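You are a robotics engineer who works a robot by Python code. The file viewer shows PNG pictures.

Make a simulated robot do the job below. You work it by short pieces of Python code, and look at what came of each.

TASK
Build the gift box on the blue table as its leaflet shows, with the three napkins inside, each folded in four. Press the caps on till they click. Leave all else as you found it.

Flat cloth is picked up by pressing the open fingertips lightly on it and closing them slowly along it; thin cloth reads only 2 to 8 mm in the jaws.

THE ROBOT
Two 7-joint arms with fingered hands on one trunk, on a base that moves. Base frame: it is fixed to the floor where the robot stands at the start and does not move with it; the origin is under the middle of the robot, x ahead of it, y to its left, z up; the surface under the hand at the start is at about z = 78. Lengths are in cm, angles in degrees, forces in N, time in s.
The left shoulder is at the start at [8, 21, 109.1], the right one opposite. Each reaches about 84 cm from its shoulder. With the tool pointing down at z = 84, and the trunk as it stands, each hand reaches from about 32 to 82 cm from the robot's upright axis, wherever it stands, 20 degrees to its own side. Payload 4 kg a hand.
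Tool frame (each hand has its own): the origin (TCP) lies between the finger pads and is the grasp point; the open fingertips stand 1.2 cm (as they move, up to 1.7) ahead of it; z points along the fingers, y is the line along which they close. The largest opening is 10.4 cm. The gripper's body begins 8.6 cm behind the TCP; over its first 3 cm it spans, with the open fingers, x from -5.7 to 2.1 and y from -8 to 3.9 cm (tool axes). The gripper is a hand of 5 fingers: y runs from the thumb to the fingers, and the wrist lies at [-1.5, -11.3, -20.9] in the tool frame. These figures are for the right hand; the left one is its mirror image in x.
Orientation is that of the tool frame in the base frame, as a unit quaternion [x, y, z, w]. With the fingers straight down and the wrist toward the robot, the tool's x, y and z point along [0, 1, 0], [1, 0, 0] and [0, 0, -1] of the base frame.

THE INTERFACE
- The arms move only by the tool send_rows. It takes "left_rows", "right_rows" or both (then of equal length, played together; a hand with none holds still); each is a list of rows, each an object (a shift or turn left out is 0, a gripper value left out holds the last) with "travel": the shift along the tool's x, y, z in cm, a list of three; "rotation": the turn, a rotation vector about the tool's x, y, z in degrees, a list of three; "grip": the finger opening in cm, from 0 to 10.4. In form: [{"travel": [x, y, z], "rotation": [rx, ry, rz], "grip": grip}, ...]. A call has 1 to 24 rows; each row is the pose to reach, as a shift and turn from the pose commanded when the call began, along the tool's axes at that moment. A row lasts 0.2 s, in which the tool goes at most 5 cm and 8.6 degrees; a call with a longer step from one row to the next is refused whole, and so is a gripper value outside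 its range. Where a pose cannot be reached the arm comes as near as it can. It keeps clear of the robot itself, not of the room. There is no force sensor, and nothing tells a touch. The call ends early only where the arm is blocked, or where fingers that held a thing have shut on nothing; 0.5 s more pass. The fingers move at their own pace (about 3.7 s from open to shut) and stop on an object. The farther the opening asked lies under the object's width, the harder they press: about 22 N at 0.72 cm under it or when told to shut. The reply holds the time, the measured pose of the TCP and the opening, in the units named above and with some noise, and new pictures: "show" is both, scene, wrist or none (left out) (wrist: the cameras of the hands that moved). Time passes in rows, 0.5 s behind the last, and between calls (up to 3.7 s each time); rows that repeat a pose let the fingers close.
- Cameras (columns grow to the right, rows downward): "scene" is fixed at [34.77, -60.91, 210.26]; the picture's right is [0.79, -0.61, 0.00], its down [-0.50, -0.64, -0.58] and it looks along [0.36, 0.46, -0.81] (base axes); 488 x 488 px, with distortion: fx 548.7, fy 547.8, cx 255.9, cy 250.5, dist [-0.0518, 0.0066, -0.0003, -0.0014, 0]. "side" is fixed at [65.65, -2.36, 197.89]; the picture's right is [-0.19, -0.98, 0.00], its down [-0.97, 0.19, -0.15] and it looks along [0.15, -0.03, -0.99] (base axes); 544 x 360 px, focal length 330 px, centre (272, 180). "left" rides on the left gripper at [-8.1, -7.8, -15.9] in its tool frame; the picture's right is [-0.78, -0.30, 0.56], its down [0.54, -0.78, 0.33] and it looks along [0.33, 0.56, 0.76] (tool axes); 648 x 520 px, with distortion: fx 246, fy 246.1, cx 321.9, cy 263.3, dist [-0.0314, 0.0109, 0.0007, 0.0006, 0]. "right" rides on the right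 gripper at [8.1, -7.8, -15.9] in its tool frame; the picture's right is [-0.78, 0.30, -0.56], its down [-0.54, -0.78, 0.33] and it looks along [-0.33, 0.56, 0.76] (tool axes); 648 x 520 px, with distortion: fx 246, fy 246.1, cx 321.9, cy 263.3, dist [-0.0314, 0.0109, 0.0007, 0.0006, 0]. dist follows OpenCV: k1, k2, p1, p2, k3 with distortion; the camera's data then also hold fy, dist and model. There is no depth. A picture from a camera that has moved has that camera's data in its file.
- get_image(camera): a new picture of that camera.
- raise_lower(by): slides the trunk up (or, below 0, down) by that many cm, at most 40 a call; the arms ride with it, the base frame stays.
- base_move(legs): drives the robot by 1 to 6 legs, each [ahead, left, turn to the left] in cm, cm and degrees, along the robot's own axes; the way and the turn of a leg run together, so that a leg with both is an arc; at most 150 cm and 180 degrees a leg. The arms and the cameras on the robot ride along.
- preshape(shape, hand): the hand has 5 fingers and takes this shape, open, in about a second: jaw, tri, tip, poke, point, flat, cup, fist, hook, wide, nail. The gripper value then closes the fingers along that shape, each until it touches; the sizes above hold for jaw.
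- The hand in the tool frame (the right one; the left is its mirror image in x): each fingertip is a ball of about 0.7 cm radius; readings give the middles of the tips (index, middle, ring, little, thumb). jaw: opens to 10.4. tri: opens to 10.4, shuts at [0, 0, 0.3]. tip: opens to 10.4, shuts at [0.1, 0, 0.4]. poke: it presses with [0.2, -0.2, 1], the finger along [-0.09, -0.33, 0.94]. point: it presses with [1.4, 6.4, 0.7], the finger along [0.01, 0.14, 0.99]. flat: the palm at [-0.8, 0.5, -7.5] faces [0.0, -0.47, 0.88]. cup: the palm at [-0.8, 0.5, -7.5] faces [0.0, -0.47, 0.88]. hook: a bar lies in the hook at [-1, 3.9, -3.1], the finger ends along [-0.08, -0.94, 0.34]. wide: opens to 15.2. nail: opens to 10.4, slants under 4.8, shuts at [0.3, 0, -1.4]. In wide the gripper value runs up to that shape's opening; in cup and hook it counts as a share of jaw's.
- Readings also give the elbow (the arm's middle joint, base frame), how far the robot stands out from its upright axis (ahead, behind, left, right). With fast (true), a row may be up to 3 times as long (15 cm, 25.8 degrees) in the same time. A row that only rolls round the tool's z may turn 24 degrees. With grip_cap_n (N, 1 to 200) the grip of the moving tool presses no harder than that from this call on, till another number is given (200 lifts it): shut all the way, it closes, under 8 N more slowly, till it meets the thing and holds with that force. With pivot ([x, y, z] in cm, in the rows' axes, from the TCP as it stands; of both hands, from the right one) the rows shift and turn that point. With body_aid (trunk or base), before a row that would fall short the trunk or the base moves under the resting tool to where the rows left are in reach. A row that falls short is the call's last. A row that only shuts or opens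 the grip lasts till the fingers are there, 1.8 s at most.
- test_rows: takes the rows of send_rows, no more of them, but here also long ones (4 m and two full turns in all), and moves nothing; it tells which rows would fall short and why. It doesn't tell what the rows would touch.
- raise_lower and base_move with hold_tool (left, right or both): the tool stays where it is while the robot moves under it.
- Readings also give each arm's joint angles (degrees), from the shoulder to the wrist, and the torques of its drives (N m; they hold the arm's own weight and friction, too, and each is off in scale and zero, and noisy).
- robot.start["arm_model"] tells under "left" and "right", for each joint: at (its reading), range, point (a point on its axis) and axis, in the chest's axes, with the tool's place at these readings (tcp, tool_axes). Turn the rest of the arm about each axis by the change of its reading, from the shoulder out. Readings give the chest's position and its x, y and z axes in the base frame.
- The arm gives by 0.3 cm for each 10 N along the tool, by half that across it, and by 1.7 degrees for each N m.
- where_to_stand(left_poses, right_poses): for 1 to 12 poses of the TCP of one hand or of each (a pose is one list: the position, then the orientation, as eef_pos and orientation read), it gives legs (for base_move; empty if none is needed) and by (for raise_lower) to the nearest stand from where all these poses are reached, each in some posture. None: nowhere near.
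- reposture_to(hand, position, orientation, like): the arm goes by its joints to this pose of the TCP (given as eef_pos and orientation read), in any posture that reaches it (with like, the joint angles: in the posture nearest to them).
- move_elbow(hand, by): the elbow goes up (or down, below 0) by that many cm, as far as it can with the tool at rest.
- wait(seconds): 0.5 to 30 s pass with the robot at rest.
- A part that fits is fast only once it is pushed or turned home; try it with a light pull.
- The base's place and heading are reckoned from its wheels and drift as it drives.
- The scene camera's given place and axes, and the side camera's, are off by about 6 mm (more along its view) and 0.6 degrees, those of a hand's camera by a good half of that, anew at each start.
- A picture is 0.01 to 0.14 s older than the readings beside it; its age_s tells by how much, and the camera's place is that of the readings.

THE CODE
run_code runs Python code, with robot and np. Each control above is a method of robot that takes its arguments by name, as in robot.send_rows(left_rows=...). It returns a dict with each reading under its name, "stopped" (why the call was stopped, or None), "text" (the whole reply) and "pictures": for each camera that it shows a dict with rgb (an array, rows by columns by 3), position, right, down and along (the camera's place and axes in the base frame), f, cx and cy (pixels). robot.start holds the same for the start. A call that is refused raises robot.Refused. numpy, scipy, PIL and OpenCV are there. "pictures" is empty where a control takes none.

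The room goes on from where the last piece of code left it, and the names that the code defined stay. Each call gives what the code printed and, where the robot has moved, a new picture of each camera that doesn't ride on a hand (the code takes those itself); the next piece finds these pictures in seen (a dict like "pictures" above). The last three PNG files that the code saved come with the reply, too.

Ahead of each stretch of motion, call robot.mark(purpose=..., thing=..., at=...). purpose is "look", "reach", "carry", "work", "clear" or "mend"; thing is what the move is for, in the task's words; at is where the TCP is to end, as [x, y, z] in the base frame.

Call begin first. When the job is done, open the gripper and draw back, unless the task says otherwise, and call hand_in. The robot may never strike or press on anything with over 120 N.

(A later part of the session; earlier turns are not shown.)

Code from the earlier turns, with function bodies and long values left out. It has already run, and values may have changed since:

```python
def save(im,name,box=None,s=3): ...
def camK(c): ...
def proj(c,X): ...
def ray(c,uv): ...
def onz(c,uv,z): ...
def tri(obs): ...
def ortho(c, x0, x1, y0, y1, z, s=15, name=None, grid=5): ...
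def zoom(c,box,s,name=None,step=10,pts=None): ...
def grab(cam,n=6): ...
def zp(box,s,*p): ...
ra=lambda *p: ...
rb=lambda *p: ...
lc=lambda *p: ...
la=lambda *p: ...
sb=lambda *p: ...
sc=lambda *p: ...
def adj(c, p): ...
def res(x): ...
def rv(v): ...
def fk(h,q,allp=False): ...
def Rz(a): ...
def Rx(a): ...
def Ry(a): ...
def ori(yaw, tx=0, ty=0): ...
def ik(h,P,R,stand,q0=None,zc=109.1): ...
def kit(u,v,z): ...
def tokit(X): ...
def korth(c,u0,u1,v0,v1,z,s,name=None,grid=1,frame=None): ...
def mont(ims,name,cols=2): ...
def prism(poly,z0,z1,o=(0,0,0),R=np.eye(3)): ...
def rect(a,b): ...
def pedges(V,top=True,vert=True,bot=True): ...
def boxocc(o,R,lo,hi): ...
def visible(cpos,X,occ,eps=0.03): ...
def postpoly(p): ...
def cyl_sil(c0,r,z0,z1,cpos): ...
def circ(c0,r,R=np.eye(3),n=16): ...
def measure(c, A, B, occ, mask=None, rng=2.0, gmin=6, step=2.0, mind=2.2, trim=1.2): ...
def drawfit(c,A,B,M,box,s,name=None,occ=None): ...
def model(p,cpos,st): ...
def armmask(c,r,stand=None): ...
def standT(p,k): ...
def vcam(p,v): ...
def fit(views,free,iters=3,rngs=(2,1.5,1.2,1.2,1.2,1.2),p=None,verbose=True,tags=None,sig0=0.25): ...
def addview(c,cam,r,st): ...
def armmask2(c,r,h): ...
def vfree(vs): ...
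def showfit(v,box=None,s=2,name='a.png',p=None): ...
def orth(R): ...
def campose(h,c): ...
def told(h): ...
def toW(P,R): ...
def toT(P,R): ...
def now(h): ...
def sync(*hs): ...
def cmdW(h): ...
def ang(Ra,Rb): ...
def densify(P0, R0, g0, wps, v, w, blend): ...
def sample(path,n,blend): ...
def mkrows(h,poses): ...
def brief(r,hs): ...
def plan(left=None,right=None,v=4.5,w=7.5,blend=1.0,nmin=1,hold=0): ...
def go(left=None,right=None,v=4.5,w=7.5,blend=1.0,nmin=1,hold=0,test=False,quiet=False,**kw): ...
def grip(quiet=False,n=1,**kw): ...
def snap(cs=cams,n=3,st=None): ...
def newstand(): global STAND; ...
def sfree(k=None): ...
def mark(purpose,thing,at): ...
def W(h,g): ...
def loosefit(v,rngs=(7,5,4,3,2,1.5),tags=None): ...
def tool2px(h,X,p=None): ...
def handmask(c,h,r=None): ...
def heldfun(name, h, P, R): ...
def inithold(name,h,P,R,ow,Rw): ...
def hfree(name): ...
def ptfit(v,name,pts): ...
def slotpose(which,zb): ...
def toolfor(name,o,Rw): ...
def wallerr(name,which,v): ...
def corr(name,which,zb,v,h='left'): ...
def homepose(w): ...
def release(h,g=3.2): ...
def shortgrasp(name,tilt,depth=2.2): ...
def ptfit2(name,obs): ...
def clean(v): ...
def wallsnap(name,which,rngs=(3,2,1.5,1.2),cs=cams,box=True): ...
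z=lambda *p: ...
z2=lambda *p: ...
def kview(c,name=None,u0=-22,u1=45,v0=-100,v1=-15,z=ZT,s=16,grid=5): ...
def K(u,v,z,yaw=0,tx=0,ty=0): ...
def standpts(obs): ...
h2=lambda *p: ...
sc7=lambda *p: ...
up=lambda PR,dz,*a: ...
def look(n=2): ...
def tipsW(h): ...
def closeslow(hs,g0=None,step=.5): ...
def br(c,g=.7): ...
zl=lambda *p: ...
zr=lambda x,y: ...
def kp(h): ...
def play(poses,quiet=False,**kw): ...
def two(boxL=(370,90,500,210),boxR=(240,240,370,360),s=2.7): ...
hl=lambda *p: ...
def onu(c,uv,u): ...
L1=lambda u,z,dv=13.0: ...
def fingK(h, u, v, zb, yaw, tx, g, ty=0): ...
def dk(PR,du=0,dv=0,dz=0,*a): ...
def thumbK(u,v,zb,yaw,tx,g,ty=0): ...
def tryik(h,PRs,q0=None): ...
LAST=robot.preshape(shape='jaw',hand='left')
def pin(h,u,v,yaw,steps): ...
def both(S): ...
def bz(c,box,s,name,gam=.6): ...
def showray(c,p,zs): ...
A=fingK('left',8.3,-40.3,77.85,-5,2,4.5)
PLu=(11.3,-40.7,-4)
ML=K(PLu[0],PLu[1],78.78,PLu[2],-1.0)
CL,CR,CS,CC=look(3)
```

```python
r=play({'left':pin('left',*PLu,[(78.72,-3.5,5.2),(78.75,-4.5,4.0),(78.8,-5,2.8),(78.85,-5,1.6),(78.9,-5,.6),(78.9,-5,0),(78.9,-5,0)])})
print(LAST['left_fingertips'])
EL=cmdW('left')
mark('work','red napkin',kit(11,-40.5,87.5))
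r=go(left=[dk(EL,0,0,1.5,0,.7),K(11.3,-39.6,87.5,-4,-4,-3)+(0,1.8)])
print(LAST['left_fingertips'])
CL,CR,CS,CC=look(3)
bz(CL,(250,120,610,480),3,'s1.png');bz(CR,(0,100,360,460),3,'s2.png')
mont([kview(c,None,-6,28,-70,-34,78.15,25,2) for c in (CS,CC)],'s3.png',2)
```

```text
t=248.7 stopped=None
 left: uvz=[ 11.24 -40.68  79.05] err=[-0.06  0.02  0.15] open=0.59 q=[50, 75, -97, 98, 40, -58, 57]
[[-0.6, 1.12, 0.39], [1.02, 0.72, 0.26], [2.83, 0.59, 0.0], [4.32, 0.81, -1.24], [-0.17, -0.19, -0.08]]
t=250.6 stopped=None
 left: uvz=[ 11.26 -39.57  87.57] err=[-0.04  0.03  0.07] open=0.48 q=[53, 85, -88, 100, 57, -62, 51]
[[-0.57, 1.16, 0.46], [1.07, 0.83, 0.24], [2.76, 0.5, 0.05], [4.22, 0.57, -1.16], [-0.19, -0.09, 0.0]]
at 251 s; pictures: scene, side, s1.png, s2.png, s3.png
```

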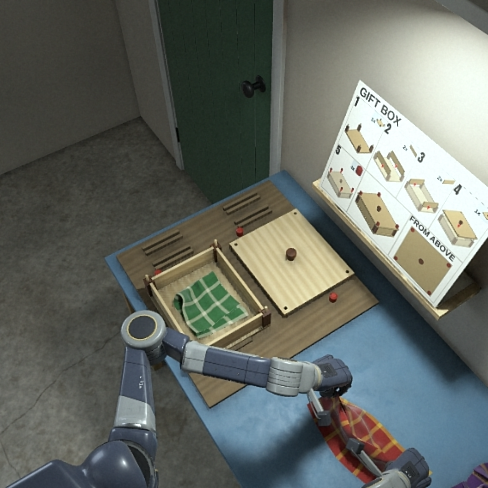

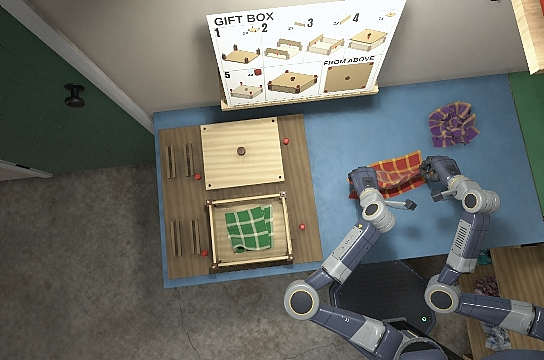

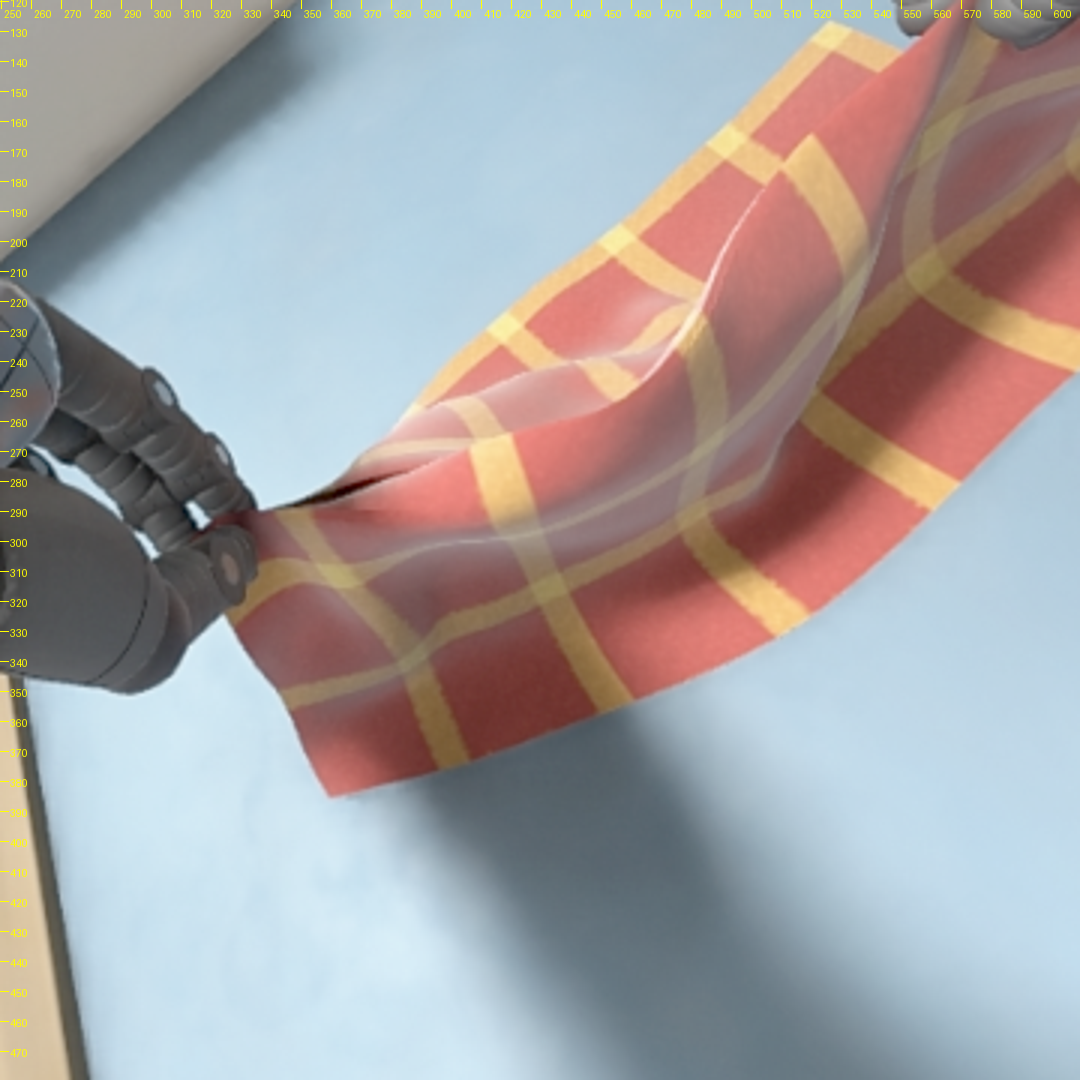

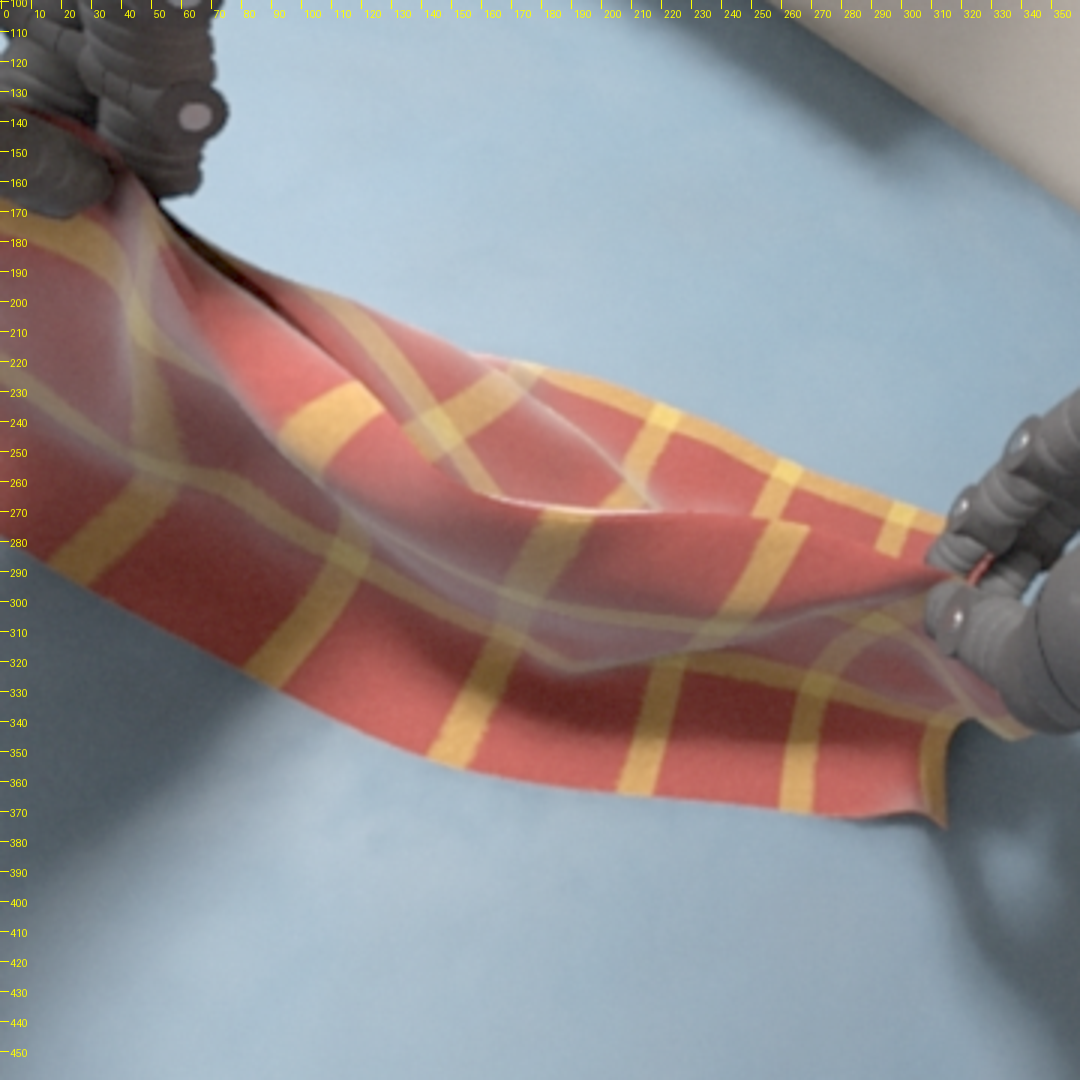

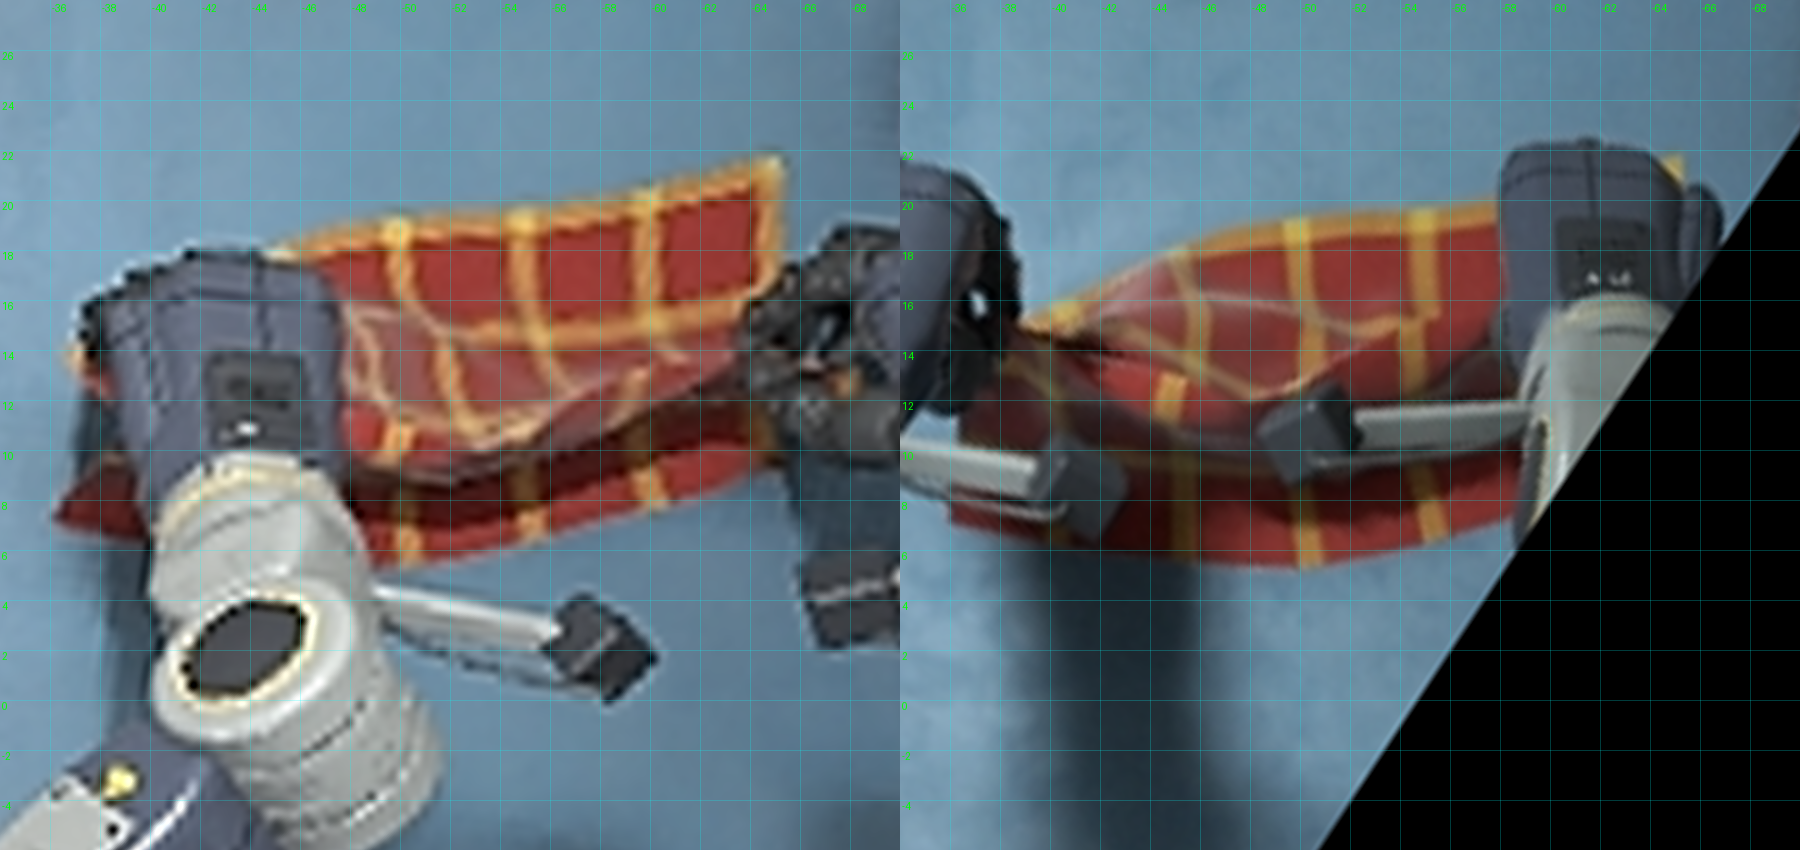

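```python
def two(u,z,tx,vl=-39.0,vr=-61.5,sp=2.5,dzl=0):
    return K(u,vl,z+dzl,-2,tx,-2)+(0,sp),K(u,vr,z,0,tx,5)+(0,sp)
ws=[two(9,93,-4),two(4,97.5,-4),two(-1,97.5,-4)]
mark('work','red napkin',ws[-1][1][0])
r=go(left=[w[0] for w in ws],right=[w[1] for w in ws])
CL,CR,CS,CC=look(3)
bz(CL,(270,80,648,460),2.8,'s1.png');bz(CR,(0,80,380,460),2.8,'s2.png')
zoom(CC,(250,380,420,488),6,'s3.png')
```

```text
t=252.8 stopped=None
 left: uvz=[ -1.04 -38.97  97.59] err=[-0.04  0.03  0.09] open=0.48 q=[66, 97, -69, 124, 74, -80, 59]
 right: uvz=[ -1.03 -61.49  97.48] err=[-0.03  0.01 -0.02] open=0.52 q=[-76, 68, 50, 115, -61, -98, -16]
at 253 s; pictures: scene, side, s1.png, s2.png, s3.png
```

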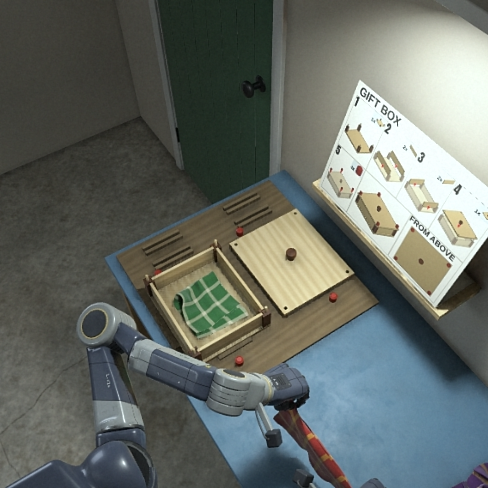

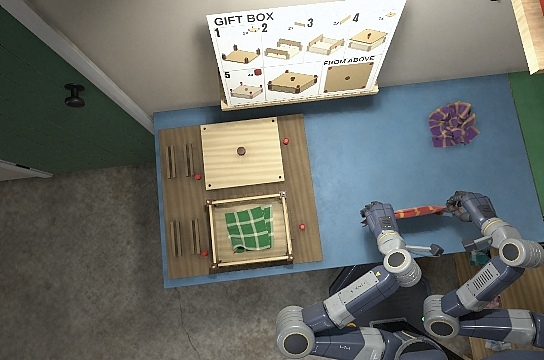

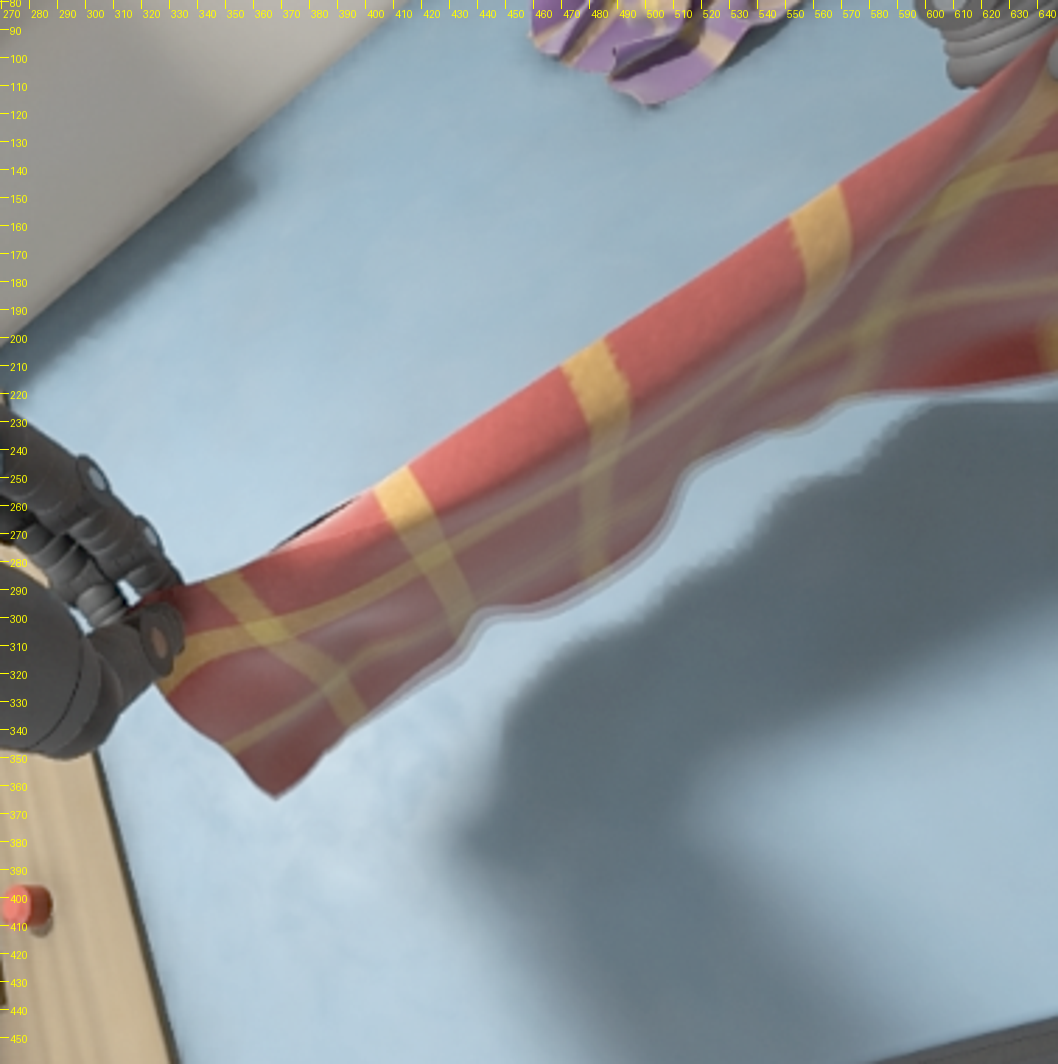

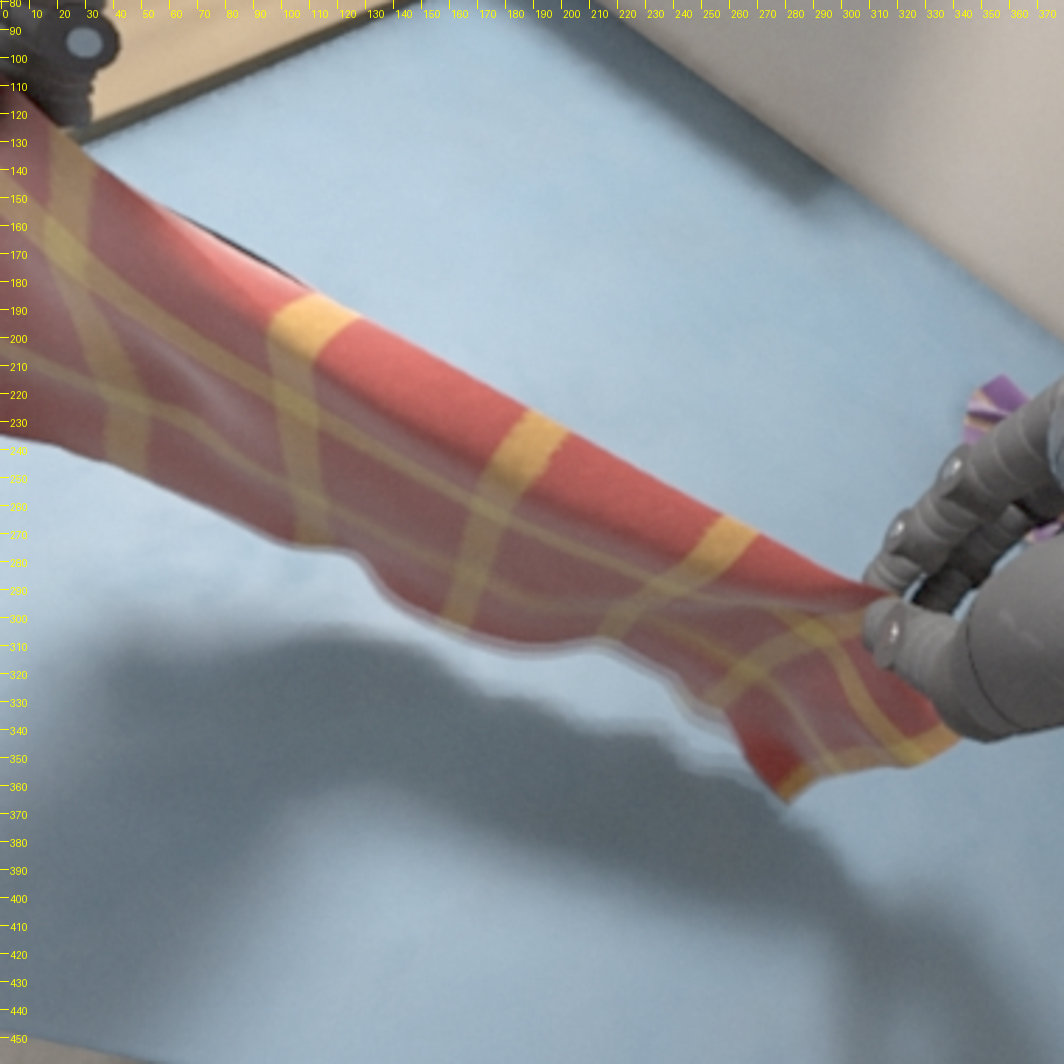

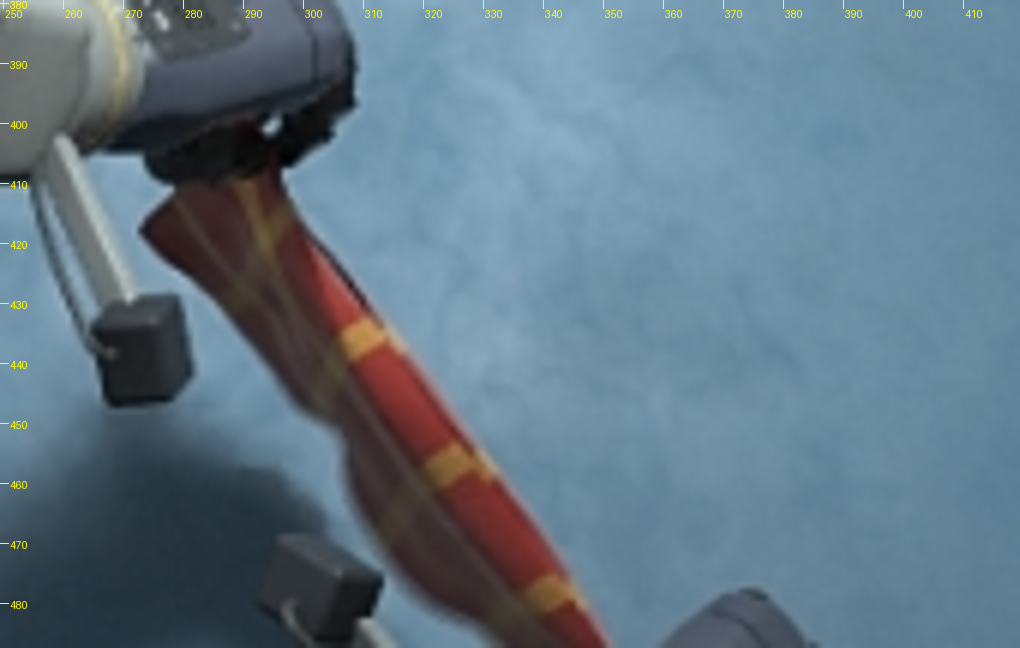

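```python
ws=[two(1.5,95.5,-3,sp=2),two(5.5,92,0,sp=2),two(10.5,86.8,4,sp=2),two(15,82.3,8,sp=2),two(18.5,80.4,10,sp=1.5)]
mark('work','red napkin',ws[-1][1][0])
r=go(left=[w[0] for w in ws],right=[w[1] for w in ws])
CL,CR,CS,CC=look(3)
bz(CL,(270,140,648,520),2.8,'s1.png');bz(CR,(0,140,380,520),2.8,'s2.png')
mont([kview(c,None,-2,24,-70,-34,78.3,25,2) for c in (CS,CC,CL,CR)],'s3.png',2)
```

```text
t=256.7 stopped=None
 left: uvz=[ 18.42 -39.01  80.51] err=[-0.08 -0.01  0.11] open=0.48 q=[35, 82, -90, 67, 70, -63, 33]
 right: uvz=[ 18.48 -61.49  80.51] err=[-0.02  0.01  0.11] open=0.52 q=[-44, 68, 62, 59, -48, -74, -6]
at 257 s; pictures: scene, side, s1.png, s2.png, s3.png
```

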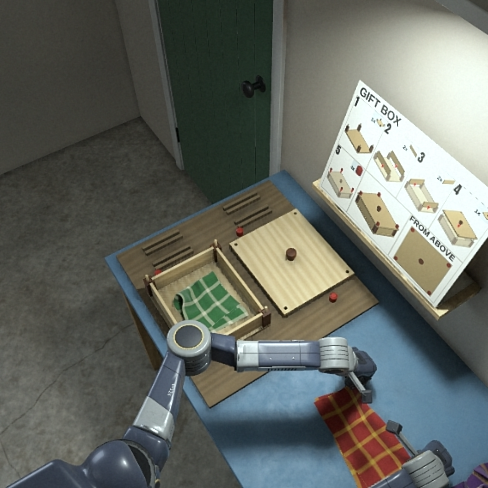

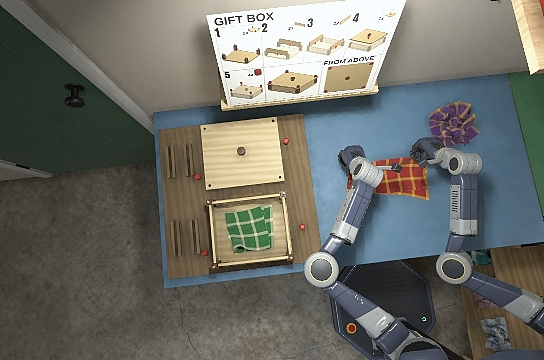

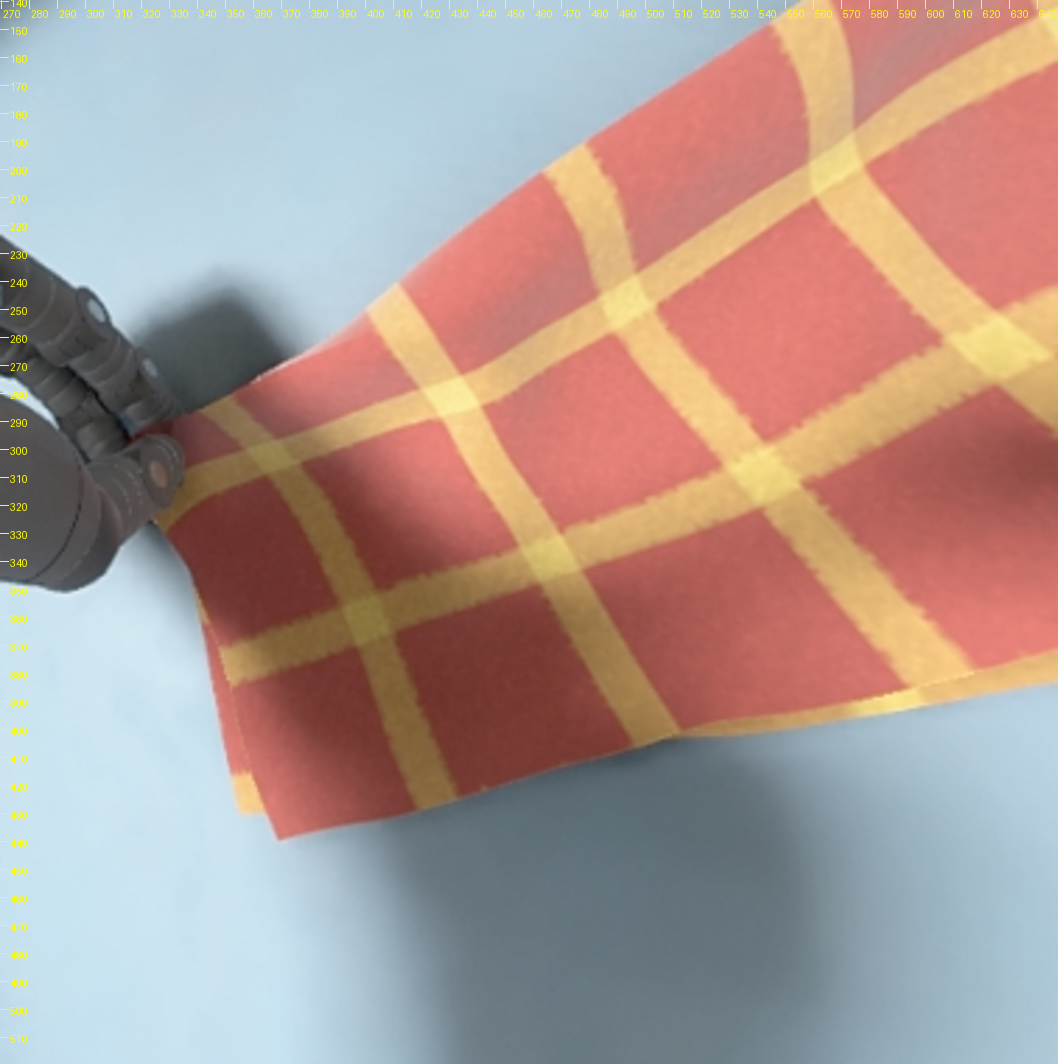

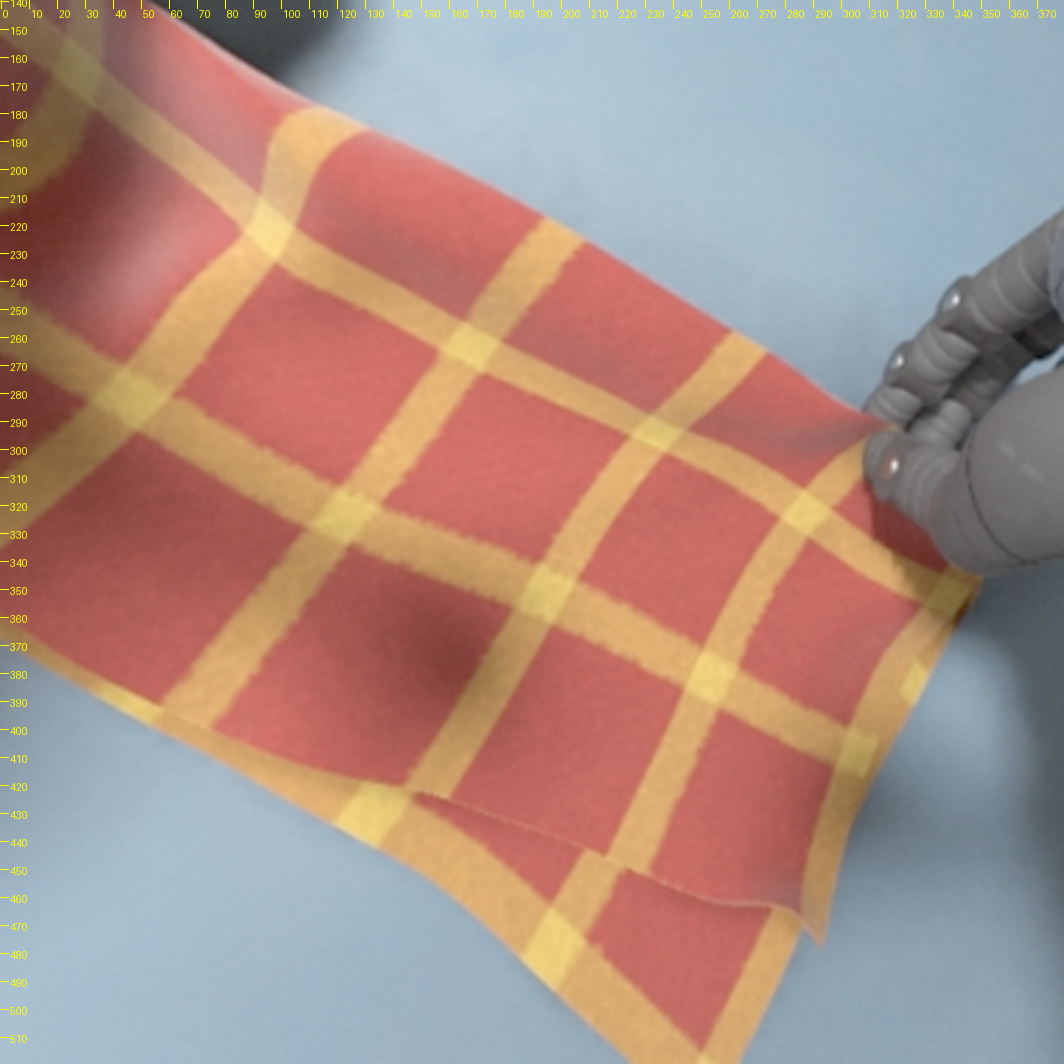

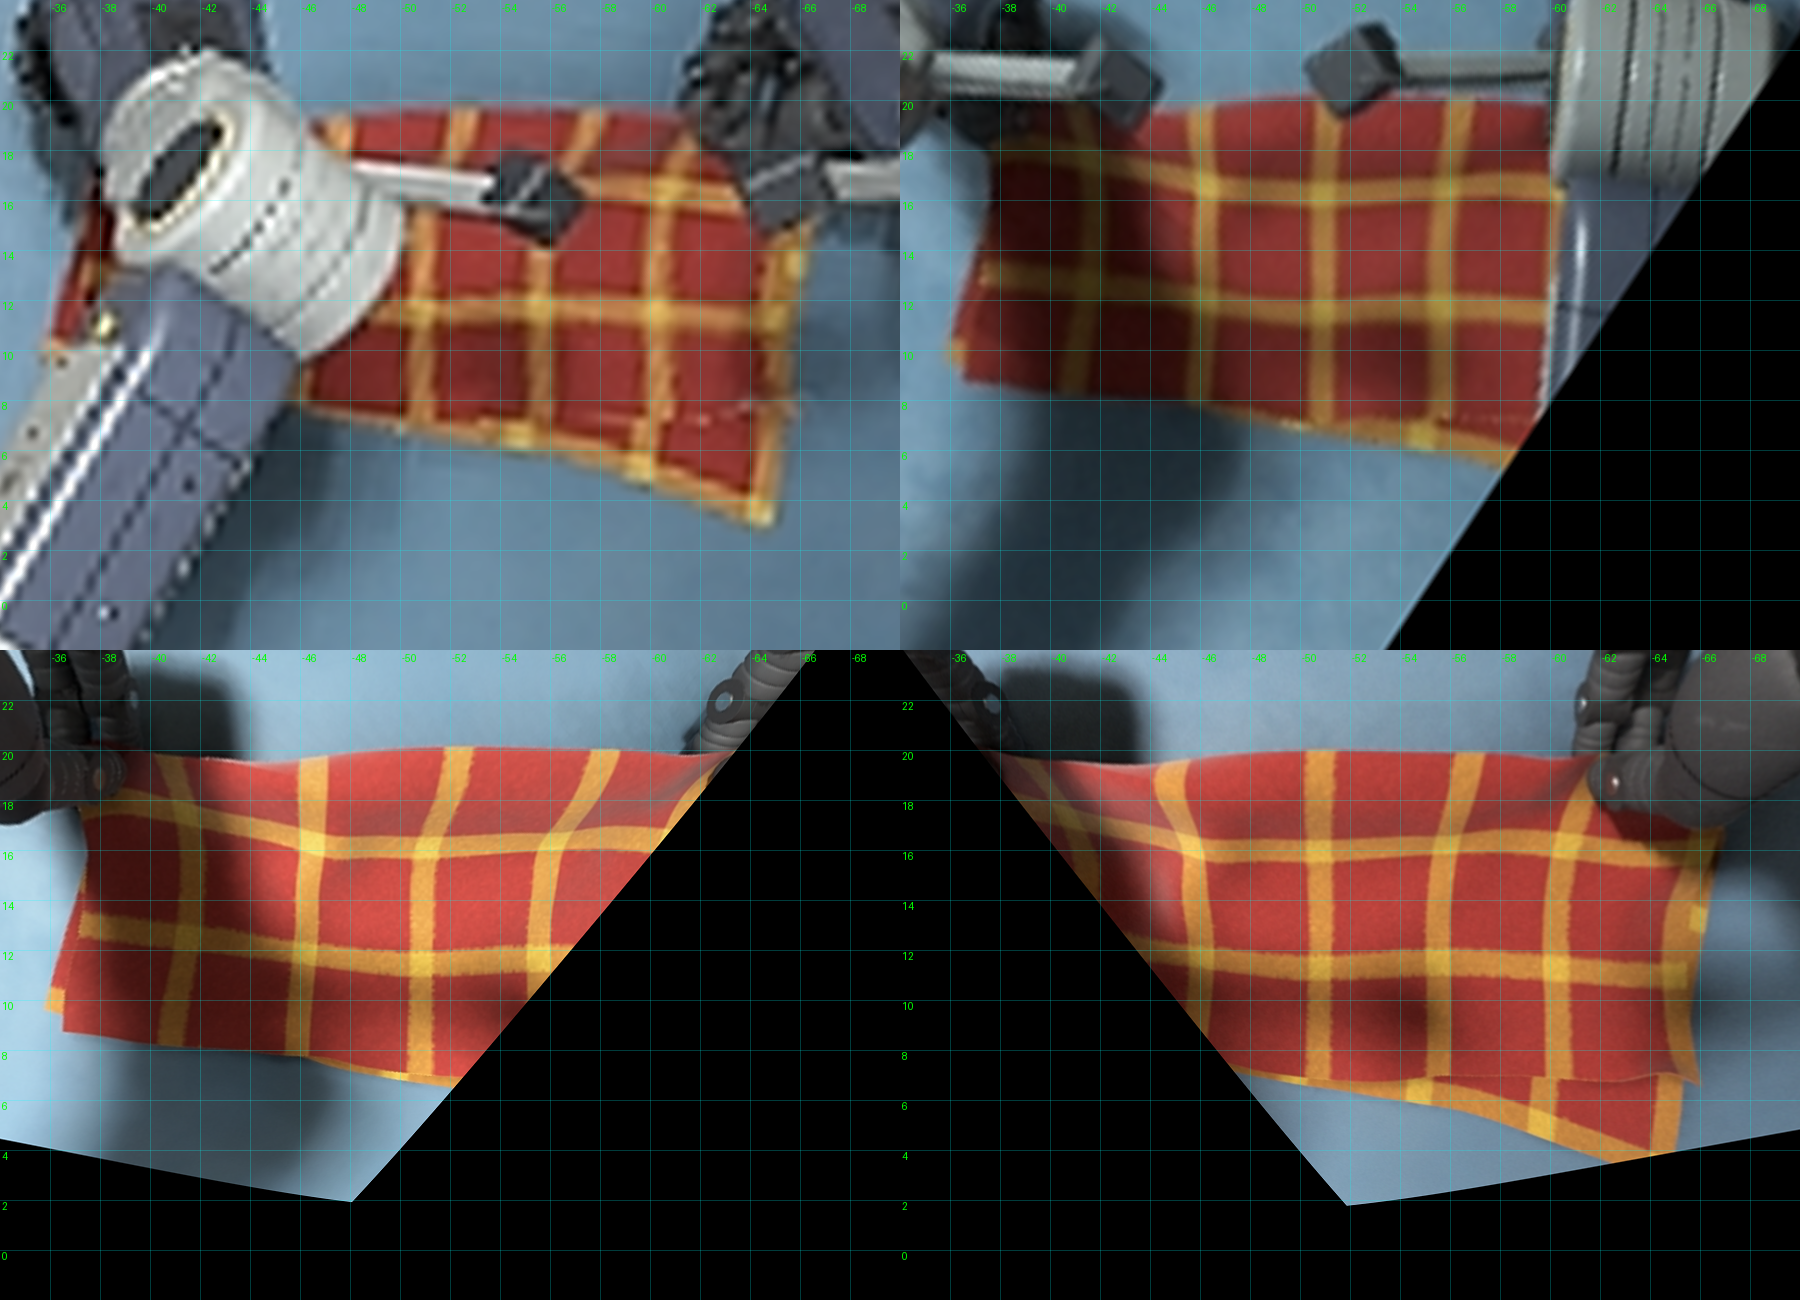

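```python
EL=cmdW('left');ER=cmdW('right')
mark('clear','red napkin',dk(ER,0,-10,8)[0])
r=play({'left':[toT(*dk(EL,du,0,z))+(g,) for du,z,g in ((.2,0,1.0),(.5,0,2.0),(.9,0,3.0),(1.2,.5,3.8))],'right':[toT(*dk(ER,du,0,z))+(g,) for du,z,g in ((0,0,1.0),(0,0,2.0),(0,0,3.0),(0,.5,3.8))]})
r=go(left=[dk(EL,1.2,0,4,4.2,1.6),K(15,-40,87,0,0)+(5,)],right=[dk(ER,0,0,4,4.2,1.6),K(13,-70,88,10,-5)+(5,)])
CL,CR,CS,CC=look(3)
bz(CL,(270,140,648,520),2.8,'s1.png');bz(CR,(0,40,380,420),2.8,'s2.png')
mont([kview(c,None,-2,24,-70,-34,78.3,25,2) for c in (CS,CC,CL,CR)],'s3.png',2)
```

```text
t=258.0 stopped=None
 left: uvz=[ 19.61 -39.03  81.04] err=[-0.09 -0.03  0.14] open=3.63 q=[34, 83, -88, 63, 71, -63, 32]
 right: uvz=[ 18.53 -61.53  80.94] err=[ 0.03 -0.03  0.04] open=3.59 q=[-44, 68, 62, 60, -49, -74, -6]
t=259.5 stopped=None
 left: uvz=[ 14.87 -39.99  87.09] err=[-0.13  0.01  0.09] open=4.92 q=[43, 89, -89, 89, 60, -66, 52]
 right: uvz=[ 12.92 -70.    88.11] err=[-0.08 -0.    0.11] open=4.88 q=[-51, 63, 63, 96, -36, -83, -37]
at 259 s; pictures: scene, side, s1.png, s2.png, s3.png
```

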